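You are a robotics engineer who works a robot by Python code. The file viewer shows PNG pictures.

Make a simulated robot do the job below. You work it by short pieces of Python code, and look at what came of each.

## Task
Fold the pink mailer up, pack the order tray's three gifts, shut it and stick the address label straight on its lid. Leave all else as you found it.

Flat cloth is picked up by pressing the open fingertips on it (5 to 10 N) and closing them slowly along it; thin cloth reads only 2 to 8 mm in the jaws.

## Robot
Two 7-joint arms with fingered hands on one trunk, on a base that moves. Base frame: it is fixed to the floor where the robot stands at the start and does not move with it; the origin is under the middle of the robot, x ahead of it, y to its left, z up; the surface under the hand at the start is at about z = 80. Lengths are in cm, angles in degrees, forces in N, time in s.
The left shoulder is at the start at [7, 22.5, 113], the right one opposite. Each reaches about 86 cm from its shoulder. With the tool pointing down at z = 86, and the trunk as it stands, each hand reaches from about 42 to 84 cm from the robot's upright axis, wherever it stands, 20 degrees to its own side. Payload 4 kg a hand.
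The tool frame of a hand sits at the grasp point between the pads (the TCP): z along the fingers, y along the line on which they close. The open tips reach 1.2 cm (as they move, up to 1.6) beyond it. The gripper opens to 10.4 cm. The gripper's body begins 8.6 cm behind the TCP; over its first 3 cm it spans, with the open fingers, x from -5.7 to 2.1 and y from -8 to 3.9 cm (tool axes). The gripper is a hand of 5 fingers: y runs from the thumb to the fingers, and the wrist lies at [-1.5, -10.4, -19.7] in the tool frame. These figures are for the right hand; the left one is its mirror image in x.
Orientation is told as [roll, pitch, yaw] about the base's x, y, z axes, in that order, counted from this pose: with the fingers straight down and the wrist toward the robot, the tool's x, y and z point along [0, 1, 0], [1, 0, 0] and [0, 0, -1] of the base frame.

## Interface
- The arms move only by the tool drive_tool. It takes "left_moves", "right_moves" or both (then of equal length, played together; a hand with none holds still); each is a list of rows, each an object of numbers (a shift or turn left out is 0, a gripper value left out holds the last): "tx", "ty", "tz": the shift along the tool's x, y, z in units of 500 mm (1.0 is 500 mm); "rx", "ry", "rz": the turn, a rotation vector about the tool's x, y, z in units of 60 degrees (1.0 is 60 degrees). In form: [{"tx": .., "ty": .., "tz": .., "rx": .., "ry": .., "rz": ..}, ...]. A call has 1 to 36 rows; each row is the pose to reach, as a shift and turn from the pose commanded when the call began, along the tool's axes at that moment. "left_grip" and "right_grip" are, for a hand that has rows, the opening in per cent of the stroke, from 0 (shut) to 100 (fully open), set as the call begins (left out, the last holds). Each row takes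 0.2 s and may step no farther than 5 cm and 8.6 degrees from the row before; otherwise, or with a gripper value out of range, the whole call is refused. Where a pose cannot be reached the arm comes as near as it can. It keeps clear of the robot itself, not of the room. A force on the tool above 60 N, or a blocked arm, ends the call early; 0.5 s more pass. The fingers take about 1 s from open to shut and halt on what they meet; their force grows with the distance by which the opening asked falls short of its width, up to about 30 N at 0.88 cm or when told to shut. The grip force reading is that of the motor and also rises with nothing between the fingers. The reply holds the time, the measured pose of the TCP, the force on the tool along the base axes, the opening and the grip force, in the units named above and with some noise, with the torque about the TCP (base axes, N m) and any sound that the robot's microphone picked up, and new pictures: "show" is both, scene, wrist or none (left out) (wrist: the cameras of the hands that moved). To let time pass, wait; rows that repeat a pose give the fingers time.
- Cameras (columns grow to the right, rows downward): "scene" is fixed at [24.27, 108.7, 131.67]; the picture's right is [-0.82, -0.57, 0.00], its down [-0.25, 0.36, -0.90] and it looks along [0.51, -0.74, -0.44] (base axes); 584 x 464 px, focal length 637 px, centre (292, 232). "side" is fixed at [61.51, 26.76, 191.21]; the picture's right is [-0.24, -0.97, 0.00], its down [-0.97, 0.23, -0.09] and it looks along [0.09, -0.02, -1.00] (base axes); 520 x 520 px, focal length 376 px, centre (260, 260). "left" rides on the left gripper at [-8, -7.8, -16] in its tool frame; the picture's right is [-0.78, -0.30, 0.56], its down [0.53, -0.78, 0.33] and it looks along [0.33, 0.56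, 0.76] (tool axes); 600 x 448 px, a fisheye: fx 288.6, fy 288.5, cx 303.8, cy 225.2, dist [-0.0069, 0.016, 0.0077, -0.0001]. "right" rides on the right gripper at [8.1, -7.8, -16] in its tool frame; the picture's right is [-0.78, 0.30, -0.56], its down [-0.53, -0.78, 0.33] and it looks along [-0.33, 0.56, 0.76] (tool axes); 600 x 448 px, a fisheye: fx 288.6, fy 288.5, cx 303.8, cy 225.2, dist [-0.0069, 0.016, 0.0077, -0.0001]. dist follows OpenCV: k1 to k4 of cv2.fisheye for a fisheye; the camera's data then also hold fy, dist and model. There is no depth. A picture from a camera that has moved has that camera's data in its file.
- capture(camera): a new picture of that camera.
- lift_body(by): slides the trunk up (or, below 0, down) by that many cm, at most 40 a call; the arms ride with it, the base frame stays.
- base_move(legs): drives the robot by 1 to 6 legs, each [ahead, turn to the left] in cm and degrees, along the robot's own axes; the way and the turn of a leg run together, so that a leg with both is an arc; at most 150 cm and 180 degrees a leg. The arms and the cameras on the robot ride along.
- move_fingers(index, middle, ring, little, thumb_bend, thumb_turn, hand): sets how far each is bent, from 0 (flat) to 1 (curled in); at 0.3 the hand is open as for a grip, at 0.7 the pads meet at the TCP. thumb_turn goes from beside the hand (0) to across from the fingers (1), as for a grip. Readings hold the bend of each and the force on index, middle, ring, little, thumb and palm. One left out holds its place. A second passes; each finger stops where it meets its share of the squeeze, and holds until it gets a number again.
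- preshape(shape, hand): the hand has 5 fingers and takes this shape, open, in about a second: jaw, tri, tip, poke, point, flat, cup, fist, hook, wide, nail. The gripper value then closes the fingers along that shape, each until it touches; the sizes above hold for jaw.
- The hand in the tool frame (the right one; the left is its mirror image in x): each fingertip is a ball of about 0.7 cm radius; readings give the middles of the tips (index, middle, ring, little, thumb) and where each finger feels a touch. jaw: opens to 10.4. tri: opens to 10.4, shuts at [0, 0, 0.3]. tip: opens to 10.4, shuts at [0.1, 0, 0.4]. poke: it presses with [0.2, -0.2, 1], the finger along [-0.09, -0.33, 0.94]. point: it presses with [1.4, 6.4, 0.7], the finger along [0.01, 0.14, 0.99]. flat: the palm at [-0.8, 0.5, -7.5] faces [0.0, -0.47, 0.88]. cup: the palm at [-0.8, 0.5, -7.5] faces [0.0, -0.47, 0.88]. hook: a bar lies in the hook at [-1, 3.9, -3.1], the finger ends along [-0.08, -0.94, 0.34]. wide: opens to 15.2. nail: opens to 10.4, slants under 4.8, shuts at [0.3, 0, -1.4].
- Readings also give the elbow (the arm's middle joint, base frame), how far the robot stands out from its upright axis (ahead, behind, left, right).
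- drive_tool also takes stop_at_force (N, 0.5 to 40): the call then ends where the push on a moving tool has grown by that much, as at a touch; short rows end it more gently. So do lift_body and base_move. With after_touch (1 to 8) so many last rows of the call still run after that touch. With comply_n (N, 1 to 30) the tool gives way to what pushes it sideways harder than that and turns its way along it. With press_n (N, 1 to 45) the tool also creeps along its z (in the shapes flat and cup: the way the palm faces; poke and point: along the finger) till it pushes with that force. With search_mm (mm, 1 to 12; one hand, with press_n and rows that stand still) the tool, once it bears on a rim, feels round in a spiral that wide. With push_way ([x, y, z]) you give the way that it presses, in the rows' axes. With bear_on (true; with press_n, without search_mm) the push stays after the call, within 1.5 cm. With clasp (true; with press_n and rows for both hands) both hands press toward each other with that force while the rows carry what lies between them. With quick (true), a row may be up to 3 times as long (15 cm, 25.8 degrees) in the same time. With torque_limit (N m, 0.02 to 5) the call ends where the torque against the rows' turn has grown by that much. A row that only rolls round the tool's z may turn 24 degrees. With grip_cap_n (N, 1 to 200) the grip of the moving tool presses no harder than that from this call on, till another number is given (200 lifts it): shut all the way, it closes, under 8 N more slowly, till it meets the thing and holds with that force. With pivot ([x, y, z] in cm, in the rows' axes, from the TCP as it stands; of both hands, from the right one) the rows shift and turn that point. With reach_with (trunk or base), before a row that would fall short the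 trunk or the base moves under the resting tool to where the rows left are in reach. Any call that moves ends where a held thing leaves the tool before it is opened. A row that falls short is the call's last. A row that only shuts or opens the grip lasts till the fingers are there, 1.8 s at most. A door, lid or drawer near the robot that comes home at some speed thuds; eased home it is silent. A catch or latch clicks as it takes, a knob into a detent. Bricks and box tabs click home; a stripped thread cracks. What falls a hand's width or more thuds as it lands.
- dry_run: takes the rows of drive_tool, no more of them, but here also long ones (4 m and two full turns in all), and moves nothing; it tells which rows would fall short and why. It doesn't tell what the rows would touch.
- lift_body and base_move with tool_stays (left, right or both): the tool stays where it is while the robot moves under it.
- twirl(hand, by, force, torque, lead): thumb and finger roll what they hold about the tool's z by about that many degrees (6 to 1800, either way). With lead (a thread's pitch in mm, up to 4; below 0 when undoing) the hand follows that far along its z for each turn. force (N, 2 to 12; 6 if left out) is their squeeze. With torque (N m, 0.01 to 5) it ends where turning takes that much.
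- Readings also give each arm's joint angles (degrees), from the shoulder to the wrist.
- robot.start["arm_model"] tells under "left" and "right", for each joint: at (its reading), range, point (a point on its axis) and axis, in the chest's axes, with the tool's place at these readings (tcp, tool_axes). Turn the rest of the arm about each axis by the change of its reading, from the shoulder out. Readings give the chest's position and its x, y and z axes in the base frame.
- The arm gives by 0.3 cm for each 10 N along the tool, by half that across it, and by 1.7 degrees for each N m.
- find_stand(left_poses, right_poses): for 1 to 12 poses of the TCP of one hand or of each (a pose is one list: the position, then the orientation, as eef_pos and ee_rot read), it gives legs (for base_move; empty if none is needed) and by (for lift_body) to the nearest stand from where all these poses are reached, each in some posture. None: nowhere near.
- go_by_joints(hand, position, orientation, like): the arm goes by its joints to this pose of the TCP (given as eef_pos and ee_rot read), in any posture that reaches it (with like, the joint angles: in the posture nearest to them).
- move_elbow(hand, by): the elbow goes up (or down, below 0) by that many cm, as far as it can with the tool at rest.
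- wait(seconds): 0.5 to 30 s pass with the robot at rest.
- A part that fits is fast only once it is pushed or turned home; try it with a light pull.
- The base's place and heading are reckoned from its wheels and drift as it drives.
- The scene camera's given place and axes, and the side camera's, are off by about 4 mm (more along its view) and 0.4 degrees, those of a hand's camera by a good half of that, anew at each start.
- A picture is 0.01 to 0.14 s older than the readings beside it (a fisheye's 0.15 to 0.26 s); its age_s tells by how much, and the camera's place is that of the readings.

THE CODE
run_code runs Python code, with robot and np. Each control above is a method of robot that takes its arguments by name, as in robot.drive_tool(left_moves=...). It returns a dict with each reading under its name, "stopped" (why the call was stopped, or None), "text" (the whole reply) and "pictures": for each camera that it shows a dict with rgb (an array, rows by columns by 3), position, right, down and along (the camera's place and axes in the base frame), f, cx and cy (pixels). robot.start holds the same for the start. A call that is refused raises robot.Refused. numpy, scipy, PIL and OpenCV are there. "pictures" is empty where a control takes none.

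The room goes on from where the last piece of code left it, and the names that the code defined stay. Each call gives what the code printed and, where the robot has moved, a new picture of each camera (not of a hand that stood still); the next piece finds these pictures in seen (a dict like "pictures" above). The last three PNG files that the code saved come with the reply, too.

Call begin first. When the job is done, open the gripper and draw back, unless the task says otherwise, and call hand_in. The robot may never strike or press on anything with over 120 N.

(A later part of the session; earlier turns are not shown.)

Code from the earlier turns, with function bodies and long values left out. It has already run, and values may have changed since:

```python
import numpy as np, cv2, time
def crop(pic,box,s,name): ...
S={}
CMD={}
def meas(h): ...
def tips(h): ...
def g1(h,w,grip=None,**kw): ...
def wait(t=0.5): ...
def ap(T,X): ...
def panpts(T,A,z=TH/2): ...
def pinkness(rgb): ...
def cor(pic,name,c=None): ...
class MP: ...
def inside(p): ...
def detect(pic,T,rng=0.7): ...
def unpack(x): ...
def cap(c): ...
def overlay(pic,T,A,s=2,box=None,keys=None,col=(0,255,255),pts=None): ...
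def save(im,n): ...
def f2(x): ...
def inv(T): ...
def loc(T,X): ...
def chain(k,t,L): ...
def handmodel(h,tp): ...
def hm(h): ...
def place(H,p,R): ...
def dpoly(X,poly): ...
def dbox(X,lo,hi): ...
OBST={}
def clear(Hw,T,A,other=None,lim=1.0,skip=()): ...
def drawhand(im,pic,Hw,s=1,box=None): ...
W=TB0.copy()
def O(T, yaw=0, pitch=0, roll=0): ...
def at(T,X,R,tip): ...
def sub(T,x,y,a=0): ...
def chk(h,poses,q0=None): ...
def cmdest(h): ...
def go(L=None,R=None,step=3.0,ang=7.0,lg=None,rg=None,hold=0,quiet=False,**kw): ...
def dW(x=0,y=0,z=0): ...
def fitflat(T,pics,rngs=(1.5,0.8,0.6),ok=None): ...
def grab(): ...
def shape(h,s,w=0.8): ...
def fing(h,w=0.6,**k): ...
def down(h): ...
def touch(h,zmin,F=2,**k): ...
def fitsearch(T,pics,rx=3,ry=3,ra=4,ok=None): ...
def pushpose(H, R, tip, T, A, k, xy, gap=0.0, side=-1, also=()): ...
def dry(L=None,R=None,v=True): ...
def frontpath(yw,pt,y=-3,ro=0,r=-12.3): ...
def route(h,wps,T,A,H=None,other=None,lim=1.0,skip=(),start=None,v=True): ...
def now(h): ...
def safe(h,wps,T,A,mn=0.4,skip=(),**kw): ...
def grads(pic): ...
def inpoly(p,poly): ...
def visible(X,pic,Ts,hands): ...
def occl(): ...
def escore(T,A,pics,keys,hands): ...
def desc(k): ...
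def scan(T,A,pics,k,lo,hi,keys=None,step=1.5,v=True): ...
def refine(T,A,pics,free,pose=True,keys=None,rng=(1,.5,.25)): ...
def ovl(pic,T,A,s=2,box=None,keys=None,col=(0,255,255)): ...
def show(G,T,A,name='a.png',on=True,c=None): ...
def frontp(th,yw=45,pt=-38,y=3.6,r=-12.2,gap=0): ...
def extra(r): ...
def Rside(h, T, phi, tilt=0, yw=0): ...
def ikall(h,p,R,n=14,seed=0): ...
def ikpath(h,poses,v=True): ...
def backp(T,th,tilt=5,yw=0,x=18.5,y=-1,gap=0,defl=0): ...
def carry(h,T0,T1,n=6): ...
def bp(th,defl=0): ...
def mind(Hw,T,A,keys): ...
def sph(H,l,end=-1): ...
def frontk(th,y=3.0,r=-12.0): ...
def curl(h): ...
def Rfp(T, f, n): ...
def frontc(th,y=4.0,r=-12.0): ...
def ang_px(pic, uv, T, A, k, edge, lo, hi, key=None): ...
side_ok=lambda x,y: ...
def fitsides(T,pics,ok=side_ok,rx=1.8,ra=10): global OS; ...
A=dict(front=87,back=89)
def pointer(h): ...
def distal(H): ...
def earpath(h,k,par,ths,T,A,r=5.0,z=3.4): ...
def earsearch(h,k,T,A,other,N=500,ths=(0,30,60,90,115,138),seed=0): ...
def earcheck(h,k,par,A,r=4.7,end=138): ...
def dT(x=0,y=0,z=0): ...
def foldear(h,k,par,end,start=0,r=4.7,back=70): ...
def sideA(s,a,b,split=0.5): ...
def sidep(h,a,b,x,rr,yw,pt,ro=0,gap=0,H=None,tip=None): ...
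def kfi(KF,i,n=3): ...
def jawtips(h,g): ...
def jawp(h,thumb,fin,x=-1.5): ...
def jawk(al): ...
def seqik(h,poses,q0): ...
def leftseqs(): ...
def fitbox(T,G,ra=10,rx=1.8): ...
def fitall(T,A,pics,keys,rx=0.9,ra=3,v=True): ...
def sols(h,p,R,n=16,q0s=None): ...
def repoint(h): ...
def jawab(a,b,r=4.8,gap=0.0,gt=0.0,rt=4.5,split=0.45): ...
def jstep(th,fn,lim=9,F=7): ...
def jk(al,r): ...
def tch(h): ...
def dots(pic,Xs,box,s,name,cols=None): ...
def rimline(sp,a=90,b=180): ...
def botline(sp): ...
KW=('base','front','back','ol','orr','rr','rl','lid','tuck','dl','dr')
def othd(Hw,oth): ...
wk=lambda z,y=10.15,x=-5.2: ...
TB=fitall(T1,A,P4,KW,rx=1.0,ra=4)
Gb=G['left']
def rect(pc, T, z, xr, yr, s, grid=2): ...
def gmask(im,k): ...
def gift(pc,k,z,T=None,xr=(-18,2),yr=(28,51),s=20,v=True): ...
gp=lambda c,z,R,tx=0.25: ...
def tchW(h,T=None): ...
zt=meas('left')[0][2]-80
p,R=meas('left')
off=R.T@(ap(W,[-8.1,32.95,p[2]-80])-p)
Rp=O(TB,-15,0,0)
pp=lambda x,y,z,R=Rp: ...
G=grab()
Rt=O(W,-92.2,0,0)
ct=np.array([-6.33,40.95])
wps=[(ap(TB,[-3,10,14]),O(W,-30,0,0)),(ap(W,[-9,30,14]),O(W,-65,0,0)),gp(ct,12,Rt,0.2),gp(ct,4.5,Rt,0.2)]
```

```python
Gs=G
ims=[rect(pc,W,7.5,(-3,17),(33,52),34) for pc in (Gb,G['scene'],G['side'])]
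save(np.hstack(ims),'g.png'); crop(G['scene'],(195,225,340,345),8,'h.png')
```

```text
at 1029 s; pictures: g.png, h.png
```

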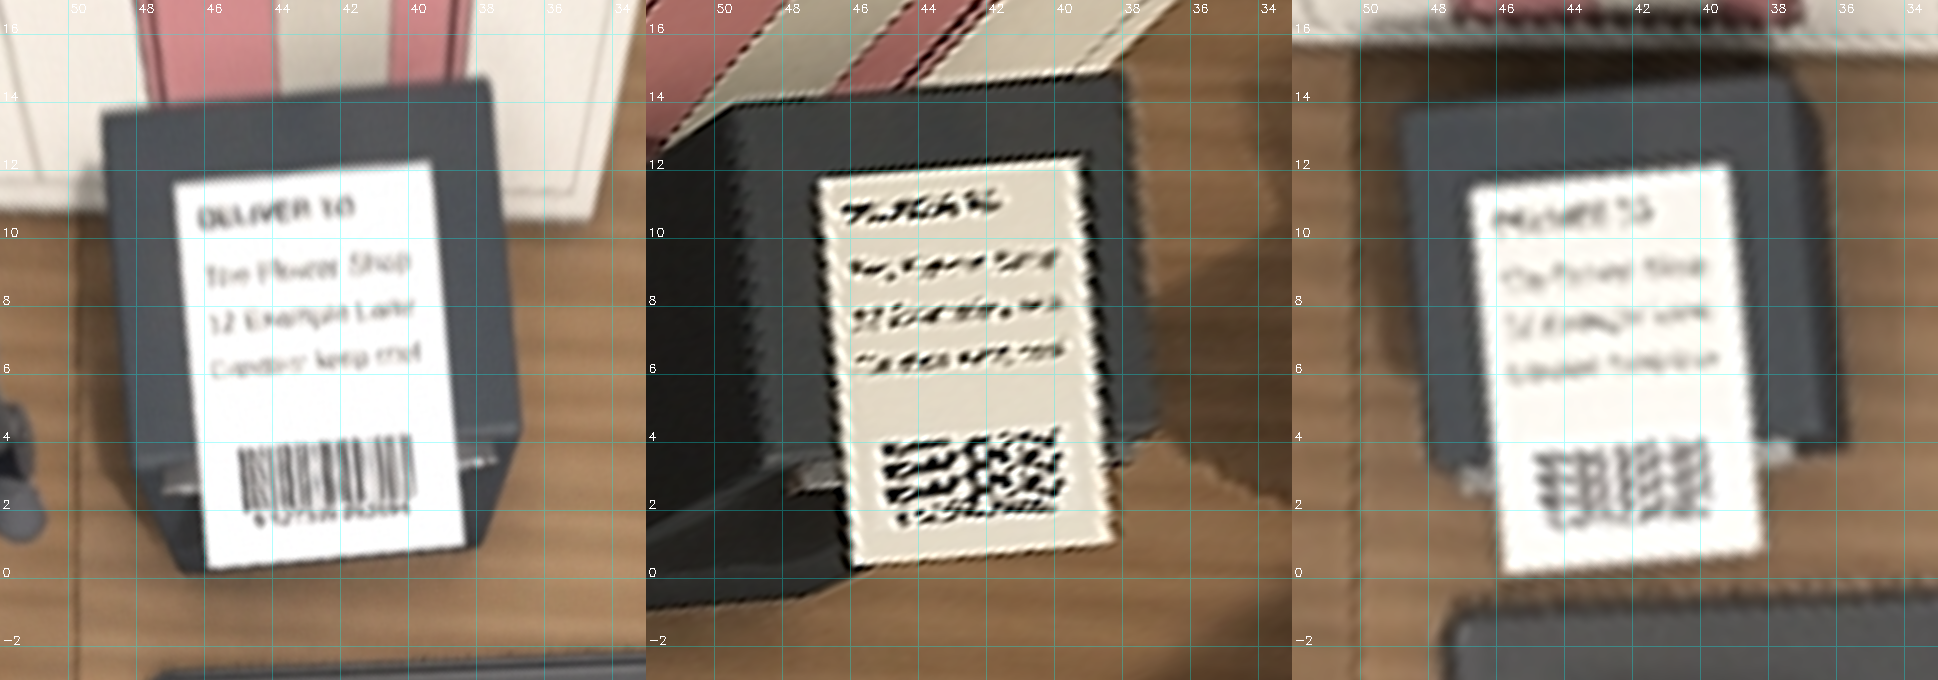

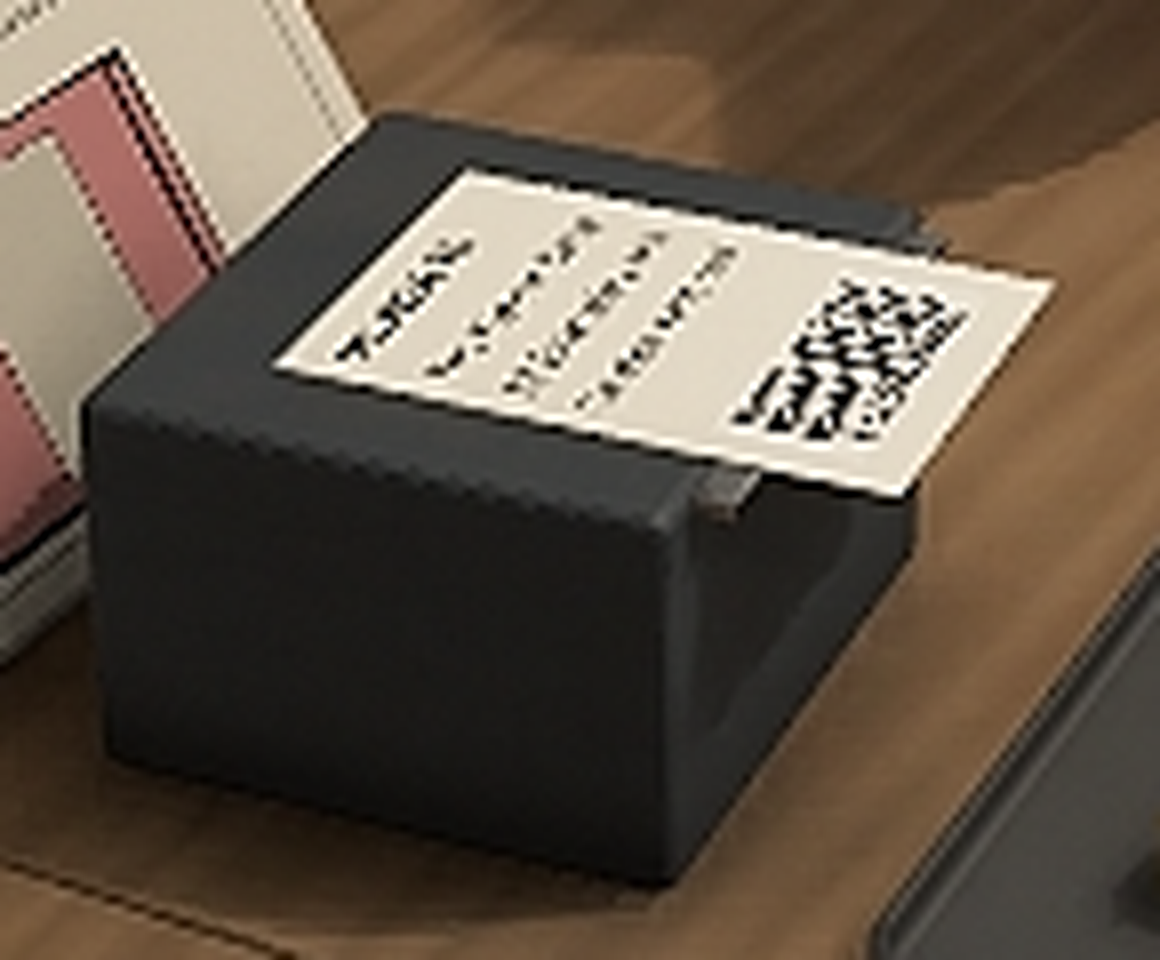

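```python
TL=sub(W,6.27,42.65,5.0)
OBST['printer']=(TL,[-3.3,-5.8,0],[8.0,5.8,7.42]); OBST['label']=(TL,[-5.75,-3.85,7.4],[5.75,3.85,7.5])
wps=[(ap(TB,[-3,0,14]),None),(ap(TB,[-4,10,14]),O(W,-30,0,0)),(ap(W,[-9,30,14]),O(W,-65,0,0))]
safe('left',wps,TB,A,step=2.5,ang=6)
g1('left',(None,None),grip=100,hold=3,quiet=True)
print(route('left',[gp(ct,12,Rt,0.55),gp(ct,1.6,Rt,0.55)],TB,A,lim=3))
safe('left',[gp(ct,12,Rt,0.55),gp(ct,4.2,Rt,0.55)],TB,A,step=1.8,ang=6,stop_at_force=4)
wait(0.5); pc=cap('left'); gift(pc,'tea',1.9,xr=(-12,0),yr=(33,49)); print(loc(W,tips('left')).round(2))
save(rect(pc,W,1.9,(-16,0),(32,50),42),'g.png')
```

```text
route l {}
L p [56.31 32.07 94.11] rpy [  0.1  -0.3 -57.3] F [-0.1  0.1  1.2] w 6.54 ff [0.0, 0.0, 0.0, 0.1, 0.0, 0.0] j [ 45  61 -38 108  92 -73 -30]
  route l {'table': (0.45, 'mi3', 1), 'label': (2.65, 'li1', 1)}
{'table': (0.45, 'mi3', 1), 'label': (2.65, 'li1', 1)}
  route l {}
L p [56.86 43.08 84.07] rpy [ -0.5   0.1 -84.5] F [-0.6  0.3  0.3] w 9.79 ff [0.0, 0.0, 0.0, 0.0, 0.1, 0.0] j [ 44  54 -38  74 100 -90 -84]
   tea c -6.57 41.17 size 8.06 4.19 long axis 87.6
[[-7.61 35.07  3.8 ]
 [-5.92 34.78  3.63]
 [-4.2  34.73  4.08]
 [-2.73 35.03  5.84]
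 [-6.58 46.85  4.02]]
at 1043 s; pictures: scene, left, side, g.png
```

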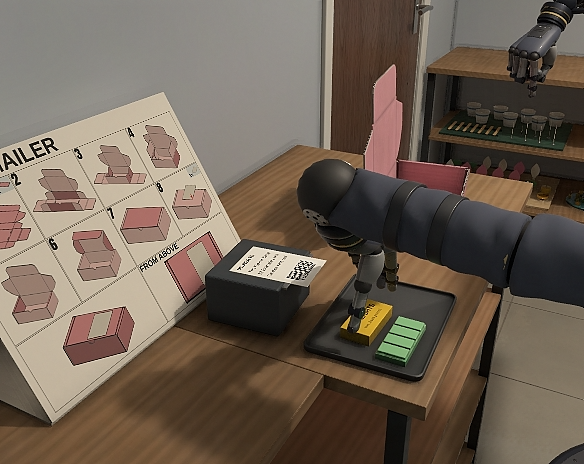

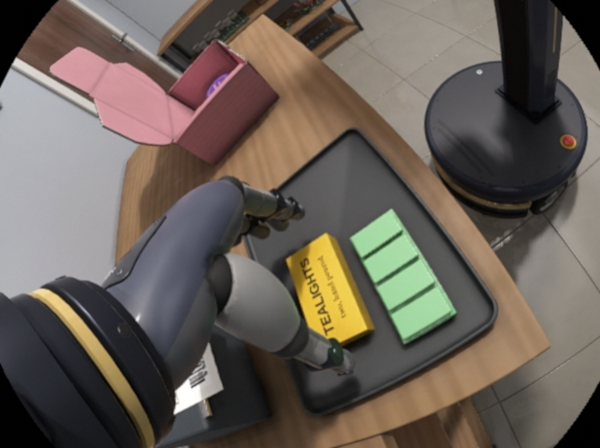

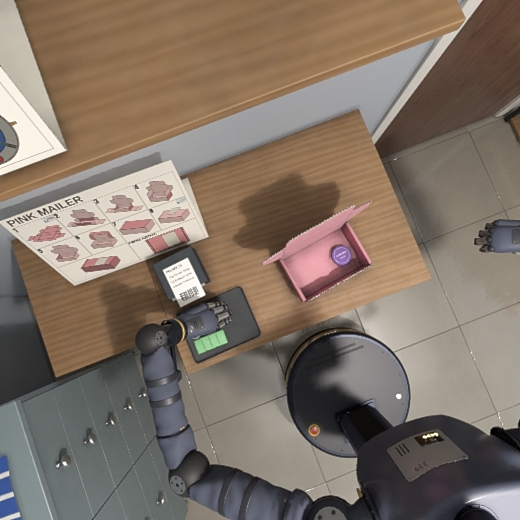

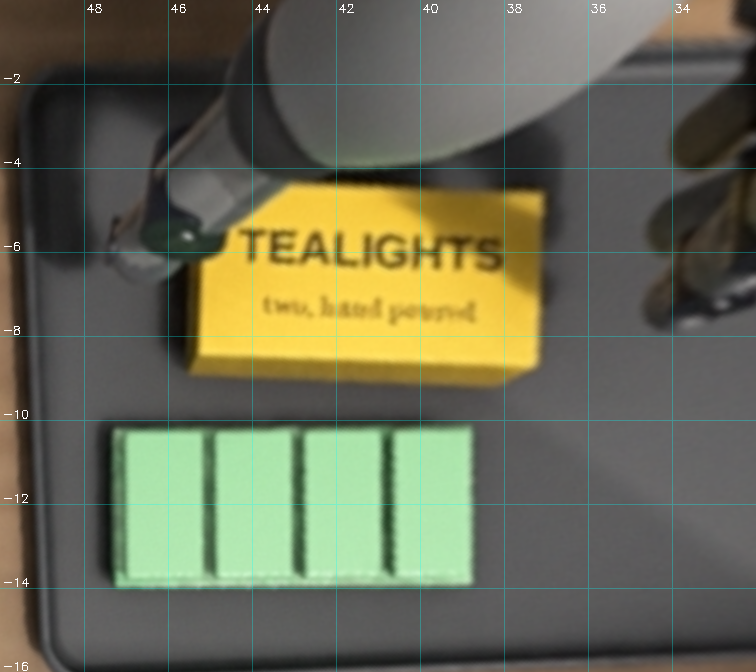

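```python
ct=np.array([-6.45,41.2])
r=g1('left',gp(ct,1.2,Rt,0.5),step=0.3,stop_at_force=2); print(tchW('left'))
zt=meas('left')[0][2]-80; assert zt<2.05
g1('left',(CMD['left'][0]+[0,0,0.12],None),quiet=True)
r=g1('left',(None,None),grip=0,hold=8,grip_cap_n=9); print(tchW('left'))
r=g1('left',(CMD['left'][0]+[0,0,4],None),step=0.8); wait(1.0); print(S['left_mean force'],tchW('left'))
pc=cap('left'); p,R=meas('left'); c,_,_,an=gift(pc,'tea',p[2]-80+0.3,xr=(-12,0),yr=(33,49)); off=R.T@(ap(W,[c[0],c[1],p[2]-80])-p); print(off)
Hh=hm('left')
for pt in (0,-4,-8):
    for x in (-0.6,-0.3,0):
        Rp=O(TB,0,pt,0); w=(ap(TB,[x,-0.3,1.4])-Rp@np.array([0.5,0,0]),Rp)
        print(pt,x,route('left',[w],TB,A,H=handmodel('left',jawtips('left',86)),start=(w[0]+[0,0,10],Rp),lim=2,skip=('base','table'),v=False))
```

```text
>> stopped in row 10 (left hand): the force on the tool changed by as much as was asked
L p [56.65 43.43 81.54] rpy [ -0.2   0.  -84.6] F [ 0.5 -0.3  0.3] w 9.79 ff [0.0, 0.7, 0.1, 0.0, 0.0, 0.0] j [ 42  54 -40  72 100 -87 -87]
[None, [-6.2, 35.0, 0.4], None, None, None]
L p [56.7  43.38 81.73] rpy [  0.    0.1 -84.6] F [-0.6 -0.5  0.6] w 8.69 ff [2.8, 3.4, 1.4, 0.0, 7.1, 0.0] j [ 42  54 -40  72 100 -87 -87]
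[[-7.7, 37.3, 2.1], [-5.9, 37.2, 1.3], [-4.3, 37.2, 1.8], None, [-6.9, 45.4, 1.7]]
L p [56.61 43.31 85.66] rpy [  0.1   0.2 -84.6] F [-0.3 -0.6 -0.4] w 8.7 ff [2.3, 3.3, 1.3, 0.0, 6.9, 0.1] j [ 45  56 -39  76 101 -90 -83]
[-0.32, -0.16, -0.43] [[-7.7, 37.3, 6.0], [-6.0, 37.2, 5.3], [-4.3, 37.1, 5.6], None, [-6.9, 45.4, 5.6]]
   tea c -7.1 41.44 size 8.09 3.83 long axis 88.0
[-0.13 -0.33  0.  ]
0 -0.6 {'lid': (0.88, 'mi2', 0), 'front': (0.17, 'th3', 0), 'back': (0.66, 'mi2', 0)}
0 -0.3 {'lid': (0.58, 'mi2', 0), 'front': (0.47, 'th3', 0), 'back': (0.36, 'mi2', 0)}
0 0 {'lid': (0.28, 'mi2', 0), 'back': (0.06, 'mi2', 0), 'front': (0.77, 'th3', 0)}
-4 -0.6 {'lid': (1.02, 'mi2', 0), 'front': (0.18, 'th3', 0), 'back': (0.8, 'mi2', 0)}
-4 -0.3 {'lid': (0.72, 'mi2', 0), 'front': (0.48, 'th3', 0), 'back': (0.5, 'mi2', 0)}
-4 0 {'lid': (0.42, 'mi2', 0), 'front': (0.78, 'th3', 0), 'back': (0.2, 'mi2', 0)}
-8 -0.6 {'lid': (1.16, 'mi2', 0), 'front': (0.22, 'th3', 0), 'back': (0.97, 'mi2', 0)}
-8 -0.3 {'lid': (0.86, 'mi2', 0), 'front': (0.52, 'th3', 0), 'back': (0.67, 'mi2', 0)}
-8 0 {'lid': (0.56, 'mi2', 0), 'front': (0.82, 'th3', 0), 'back': (0.37, 'mi2', 0)}
at 1053 s; pictures: scene, left, side
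```

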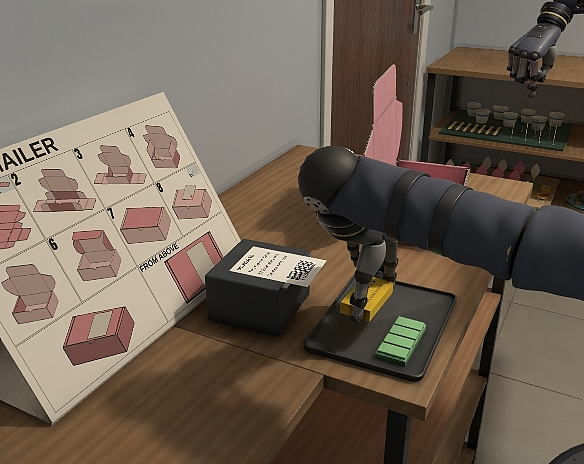

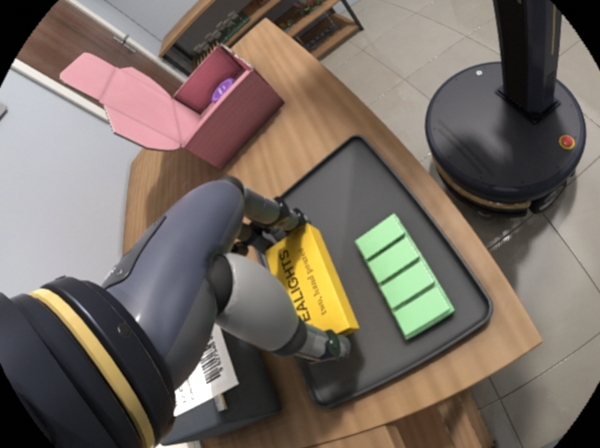

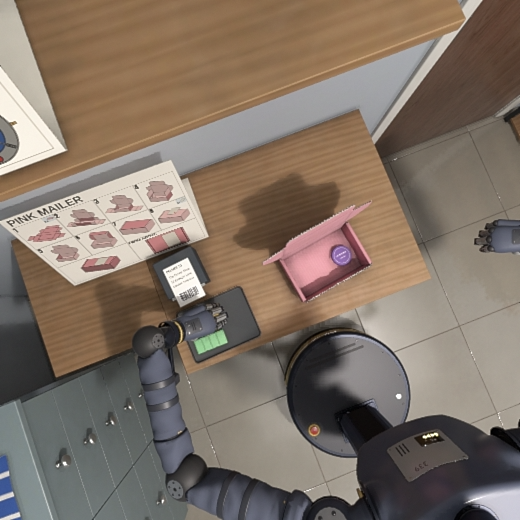

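```python
off=np.array([0.45,-0.1,0]); Rp=O(TB,0,0,0); pp=lambda x,y,z,R=Rp:(ap(TB,[x,y,z])-R@off,R)
safe('left',[(ap(W,[-8,39,13]),None),(ap(W,[-10,28,13]),O(W,-50,0,0)),pp(-3.5,10,13,O(TB,-20,0,0)),pp(-2,-0.5,13),pp(-0.4,-0.5,10)],TB,A,step=2.2,ang=5.5,stop_at_force=5)
wait(0.5); G=grab(); T2=fitall(TB,A,[G['left']],KW,rx=0.5,ra=1.5); print(loc(TB,T2[:3,3])); show(G,T2,A)
```

```text
route l {}
L p [65.98  6.23 89.94] rpy [ 0.1  0.  16. ] F [ 0.1 -0.2  0.1] w 8.29 ff [1.0, 5.0, 1.1, 0.1, 7.3, 0.0] j [  61   11  -68   97   24 -100   75]
  fitall W [-2.2   4.02] 7.89 score 223 -> 331
[ 0.49 -0.15  0.  ]
at 1073 s; pictures: scene, left, side, a.png
```

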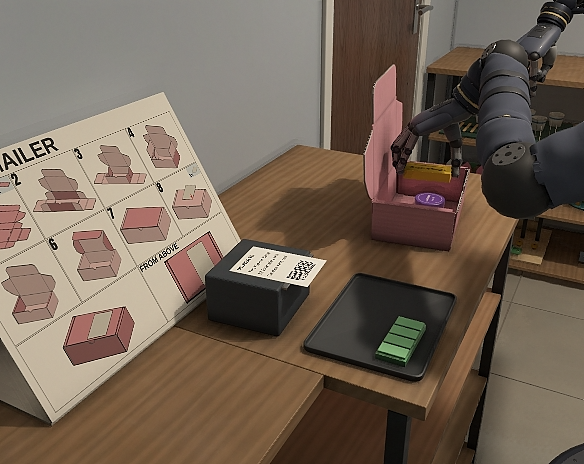

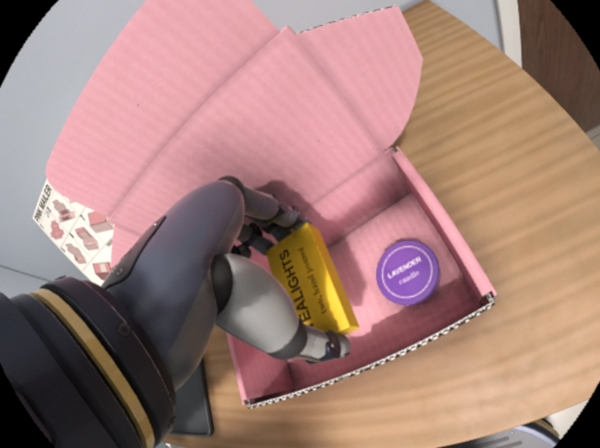

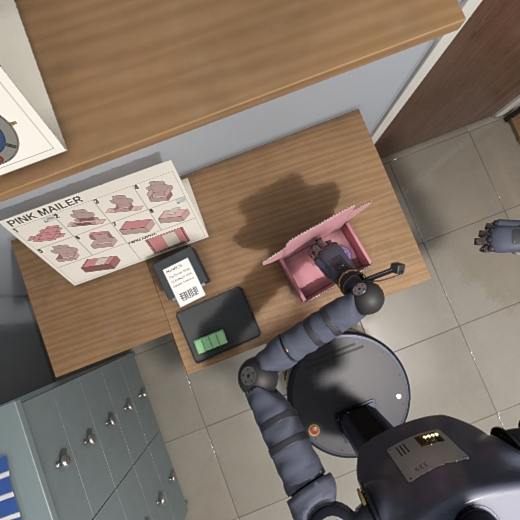

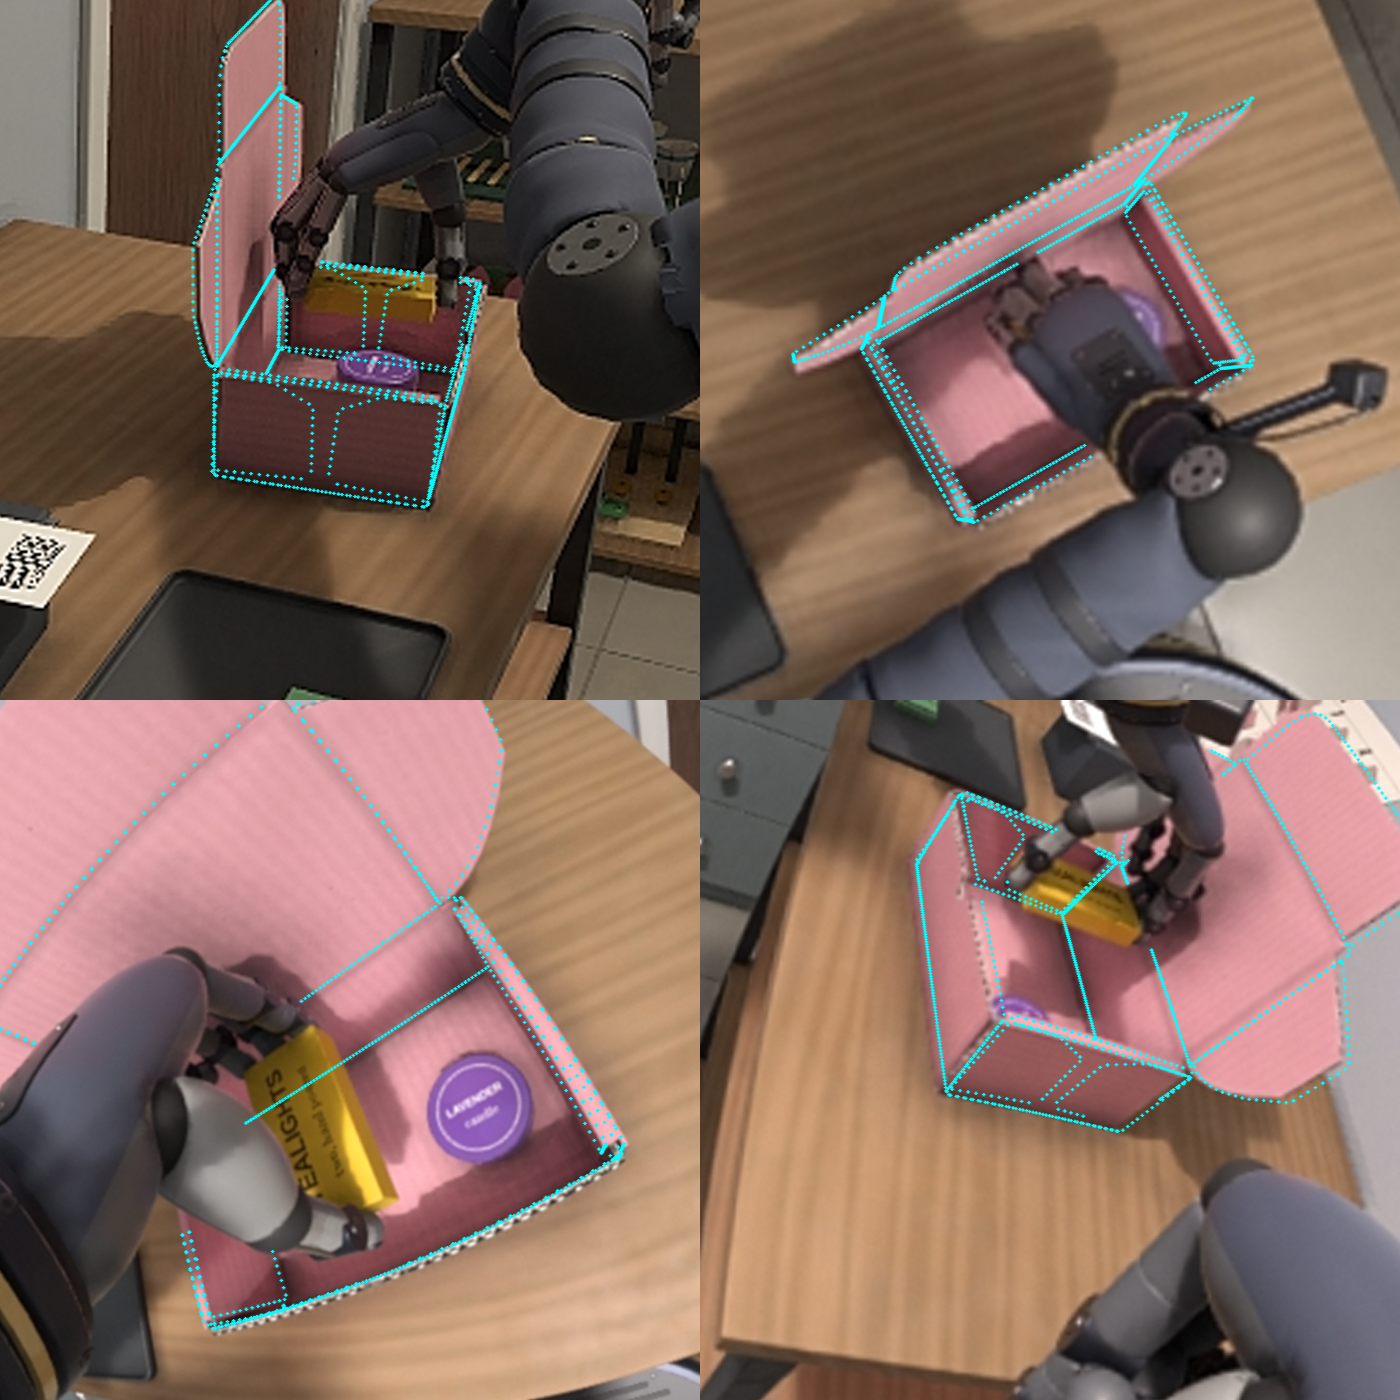

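```python
pp=lambda x,y,z,R=Rp:(ap(T2,[x,y,z])-R@off,R)
safe('left',[pp(-0.4,-0.45,10),pp(-0.4,-0.45,2.8)],T2,A,step=0.8,stop_at_force=2.5,mn=0.2)
r=g1('left',pp(-0.4,-0.45,0.9),step=0.2,stop_at_force=1.8); print(tchW('left',T2),loc(T2,meas('left')[0]))
assert loc(T2,meas('left')[0])[2]<1.9
r=g1('left',(None,None),grip=87,hold=5); print(loc(T2,tips('left')).round(1))
r=g1('left',(CMD['left'][0]+[0,0,11],None),step=0.8,stop_at_force=3)
wait(0.5); G=grab()
gift(G['left'],'tin',2.0,T=T2,xr=(-7,7),yr=(-11,11)); gift(G['left'],'tea',1.75,T=T2,xr=(-7,7),yr=(-11,11))
```

```text
route l {'lid': (0.8, 'mi1', 1), 'back': (0.76, 'mi1', 1), 'front': (0.9, 'th3', 1)}
L p [66.34  6.29 82.84] rpy [ 0.1 -0.1 16. ] F [-0.4 -0.5 -0.5] w 8.32 ff [0.9, 4.8, 1.5, 0.0, 7.2, 0.0] j [ 55  11 -72  92  19 -92  76]
   >> stopped in row 9 (left hand): the force on the tool changed by as much as was asked
L p [66.35  6.27 81.58] rpy [ 0.1 -0.1 16. ] F [-0.2  0.1  0.7] w 8.3 ff [0.6, 5.2, 1.8, 0.0, 7.5, 0.1] j [ 54  11 -73  91  18 -90  77]
[[3.7, -1.4, 1.8], [3.6, 0.3, 1.2], [3.7, 1.9, 1.6], None, [-4.6, -0.9, 1.4]] [-0.26 -0.89  1.58]
L p [66.35  6.27 81.55] rpy [ 0.1 -0.1 16. ] F [-0.4 -1.2 -0.2] w 8.87 ff [0.2, 0.7, 0.0, 0.0, 0.0, 0.1] j [ 54  11 -73  91  18 -90  77]
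[[ 4.3 -1.4  1. ]
 [ 4.5  0.3  1.2]
 [ 4.4  1.9  1.6]
 [ 4.2  3.4  3. ]
 [-5.5 -0.9  1.3]]
L p [66.35  6.4  92.61] rpy [ 0.1 -0.1 16. ] F [-0.3 -0.1 -0.5] w 9.12 ff [0.0, 0.0, 0.0, 0.0, 0.1, 0.0] j [  64   11  -68   97   28 -102   75]
   tin c -0.96 -6.09 size 5.75 5.67 long axis 79.7
   tea c -0.53 -0.65 size 8.15 4.2 long axis 0.0
at 1087 s; pictures: scene, left, side
```

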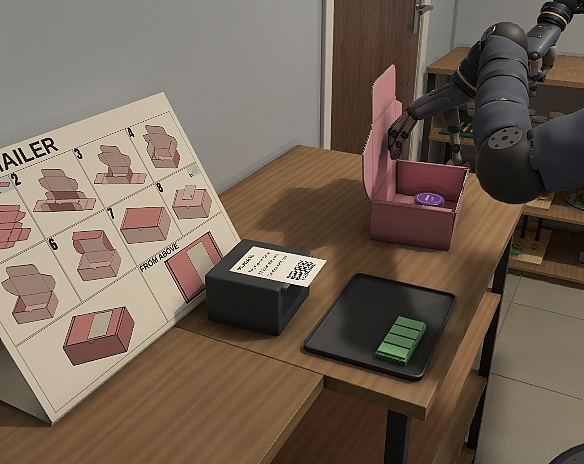

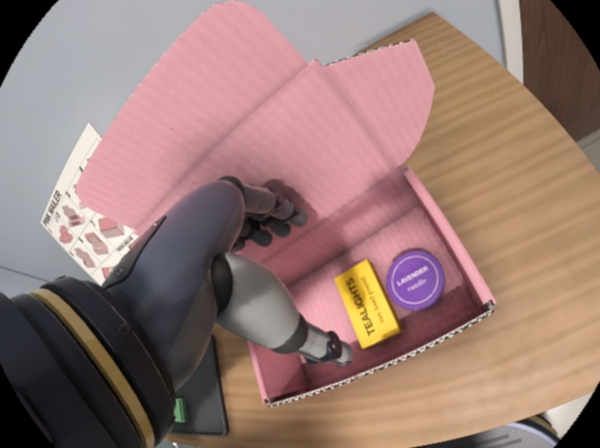

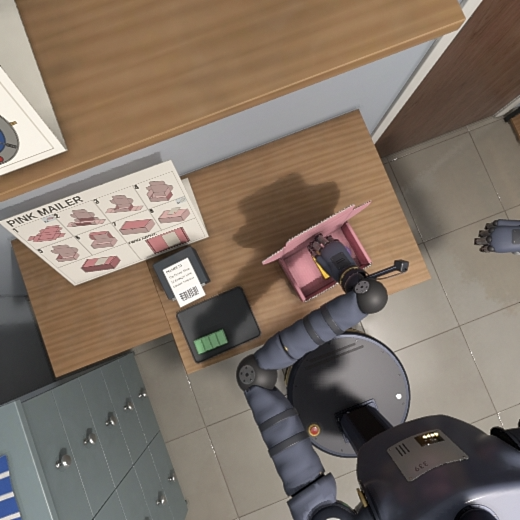

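```python
Rt=O(W,0.3,0,0); cw=np.array([-11.82,42.55])
safe('left',[(ap(TB,[-3,0,14]),None),(ap(TB,[-5,10,14]),O(W,0,0,0)),(ap(W,[-11,30,14]),Rt)],TB,A,step=2.5,ang=6)
g1('left',(None,None),grip=55,hold=3,quiet=True)
safe('left',[gp([-11.4,42.55],11,Rt,0.1),gp([-11.4,42.55],4.0,Rt,0.1)],TB,A,step=1.8,ang=6,stop_at_force=4)
wait(0.5); pc=cap('left'); gift(pc,'wax',1.35,xr=(-16,-6),yr=(35,49)); print(loc(W,tips('left')).round(2))
save(np.hstack([rect(pc,W,1.1,(-18,-4),(34,51),48,grid=1),rect(Gb,W,1.1,(-18,-4),(34,51),48,grid=1)]),'g.png')
```

```text
route l {}
L p [54.23 31.89 93.93] rpy [-0.1  0.   7.6] F [-0.7  0.3 -0.5] w 9.12 ff [0.0, 0.0, 0.0, 0.1, 0.0, 0.0] j [ 53  67 -55 131  48 -80  60]
  route l {}
L p [52.24 44.15 83.99] rpy [-0.1 -0.1  7.8] F [ 0.9  0.3 -0.3] w 5.8 ff [0.0, 0.0, 0.0, 0.0, 0.0, 0.0] j [ 37  83 -59 119  45 -46  52]
   wax c -11.9 40.97 size 6.35 4.0 long axis 90.0
[[ -7.64  41.99   3.61]
 [ -7.6   43.64   3.61]
 [ -7.69  45.36   3.94]
 [ -7.45  46.77   5.21]
 [-14.78  42.51   3.69]]
at 1100 s; pictures: scene, left, side, g.png
```

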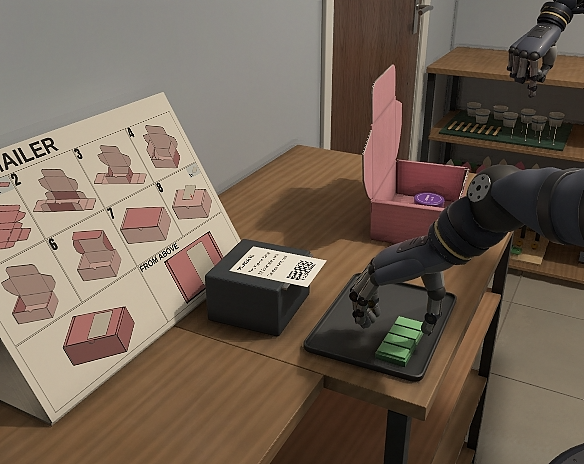

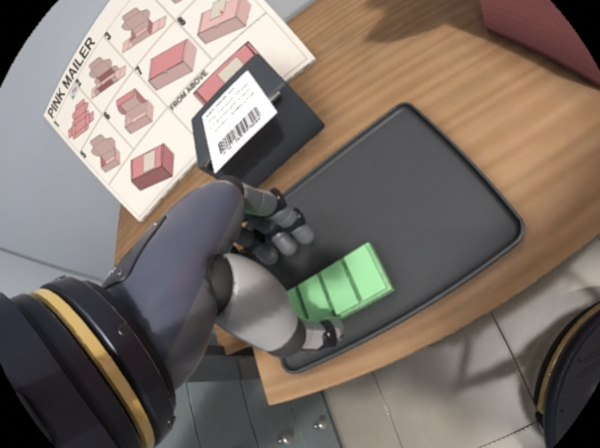

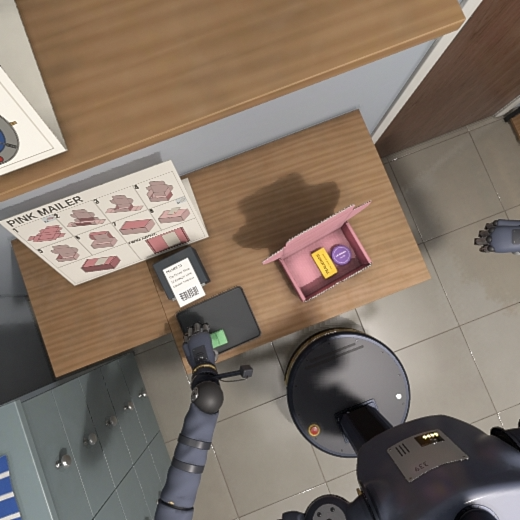

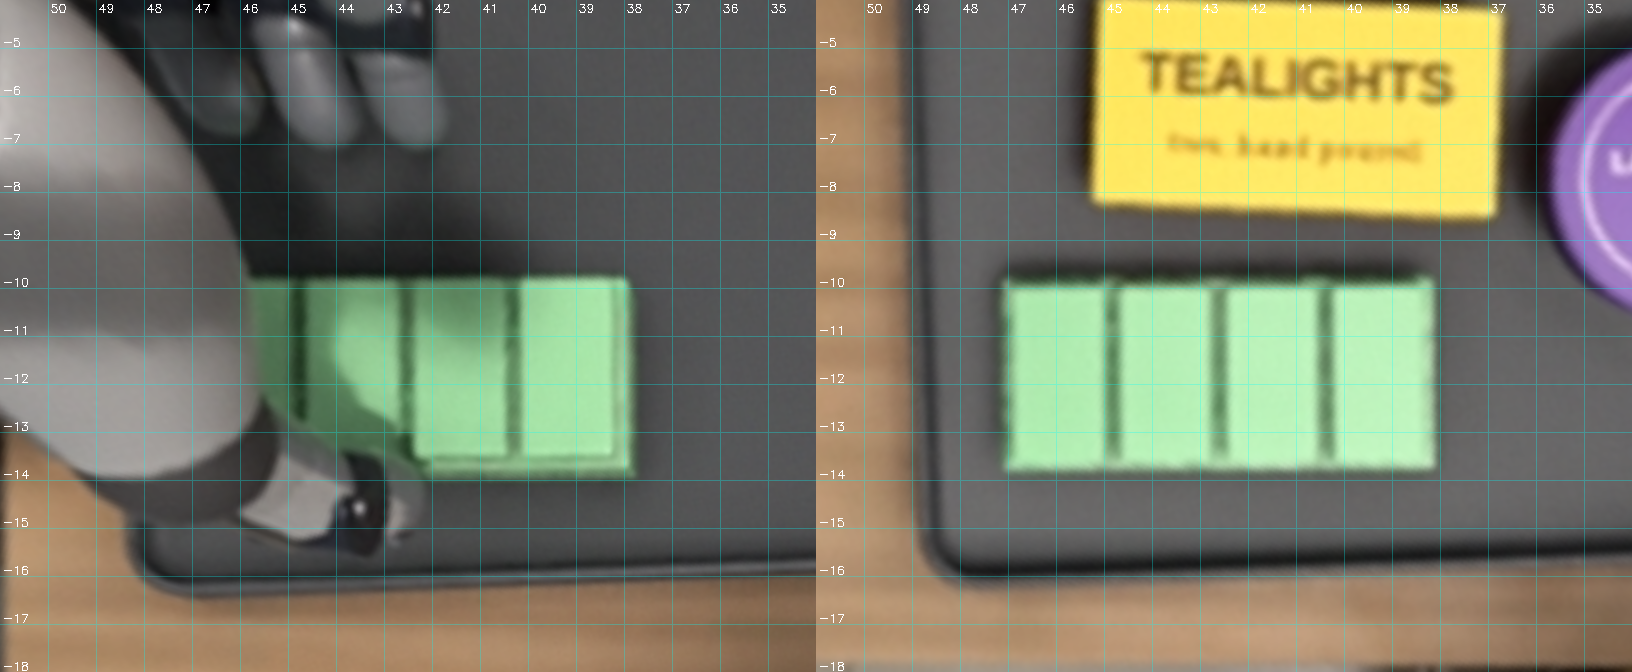

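```python
r=g1('left',gp([-11.45,42.55],1.2,Rt,0.5),step=0.25,stop_at_force=1.8); print(tchW('left'))
zt=meas('left')[0][2]-80; assert zt<1.9
g1('left',(CMD['left'][0]+[0,0,0.06],None),quiet=True)
r=g1('left',(None,None),grip=0,hold=8,grip_cap_n=7); print(tchW('left'))
r=g1('left',(CMD['left'][0]+[0,0,4],None),step=0.6); wait(1.0); print(S['left_mean force'],tchW('left'))
```

```text
>> stopped in row 12 (left hand): the force on the tool changed by as much as was asked
L p [52.09 43.61 81.59] rpy [0.  0.  8.2] F [ 0.5  0.6 -0.4] w 5.8 ff [0.1, 0.3, 0.1, 0.0, 0.0, 0.0] j [ 35  81 -60 118  40 -45  55]
[None, [-4.5, 43.1, 5.5], None, None, None]
L p [52.14 43.66 81.73] rpy [0.  0.  8.2] F [ 0.3  0.3 -0.2] w 3.51 ff [3.8, 1.4, 0.8, 0.1, 6.0, 0.0] j [ 35  81 -60 118  40 -45  55]
[[-9.5, 41.4, 1.4], [-9.6, 43.2, 1.3], [-9.7, 44.9, 1.4], None, [-13.7, 42.0, 1.3]]
L p [52.09 43.67 85.65] rpy [0.  0.  8.2] F [-0.9  1.  -0.6] w 3.33 ff [3.4, 1.7, 0.9, 0.1, 6.0, 0.0] j [ 38  84 -57 121  47 -49  52]
[0.16, 0.26, -0.22] [[-9.7, 41.6, 5.2], [-9.6, 43.2, 5.2], [-9.8, 44.9, 5.4], None, [-13.7, 42.0, 5.1]]
at 1110 s; pictures: scene, left, side
```

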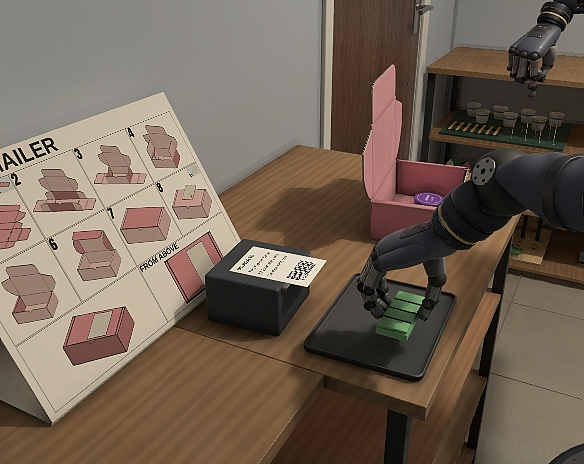

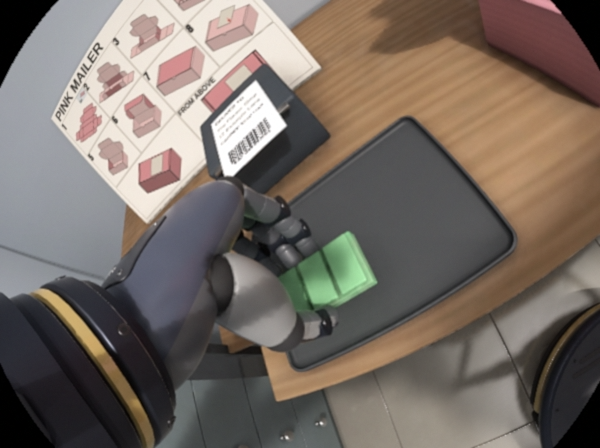

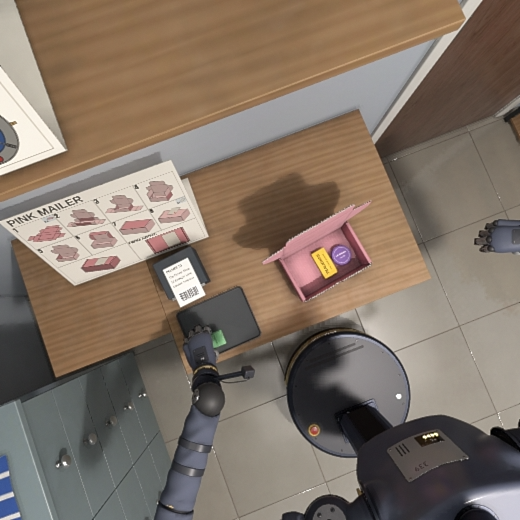

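```python
off=np.array([0.5,-0.2,0]); Rp=O(TB,-90,0,0); pp=lambda x,y,z,R=Rp,T=None:(ap(TB if T is None else T,[x,y,z])-R@off,R)
print(route('left',[pp(0.1,5.5,1.4)],TB,A,H=handmodel('left',jawtips('left',46)),start=pp(0.1,5.5,12),lim=2,skip=('base','table')))
safe('left',[(ap(W,[-11,40,12]),None),(ap(W,[-11,26,12.5]),O(W,-45,0,0)),pp(-2,10,12.5),pp(0.1,5.5,11)],TB,A,step=2.2,ang=5.5,stop_at_force=5)
wait(0.5); G=grab(); T2=fitall(TB,A,[G['left']],KW,rx=0.5,ra=1.5); print(loc(TB,T2[:3,3])); show(G,T2,A)
gift(G['left'],'tea',1.75,T=T2,xr=(-7,7),yr=(-11,11))
```

```text
route l {'il': (0.22, 'th2', 0), 'rl': (0.24, 'th2', 0), 'ol': (0.82, 'th2', 0), 'efl': (0.58, 'th2', 0), 'ebl': (0.96, 'th2', 0), 'lid': (1.81, 'palm', 0)}
{'il': (0.22, 'th2', 0), 'rl': (0.24, 'th2', 0), 'ol': (0.82, 'th2', 0), 'efl': (0.58, 'th2', 0), 'ebl': (0.96, 'th2', 0), 'lid': (1.81, 'palm', 0)}
  route l {}
L p [63.91 12.18 91.07] rpy [ -0.3   0.2 -74.3] F [-0.2 -0.8 -0.5] w 3.34 ff [3.7, 1.6, 0.6, 0.1, 5.8, 0.0] j [ 64  30 -62  90  86 -71 -31]
  fitall W [-2.83  4.2 ] 7.89 score 311 -> 342
[-0.11  0.11  0.  ]
   tea c -1.36 -0.43 size 5.68 4.21 long axis 0.7
at 1126 s; pictures: scene, left, side, a.png
```

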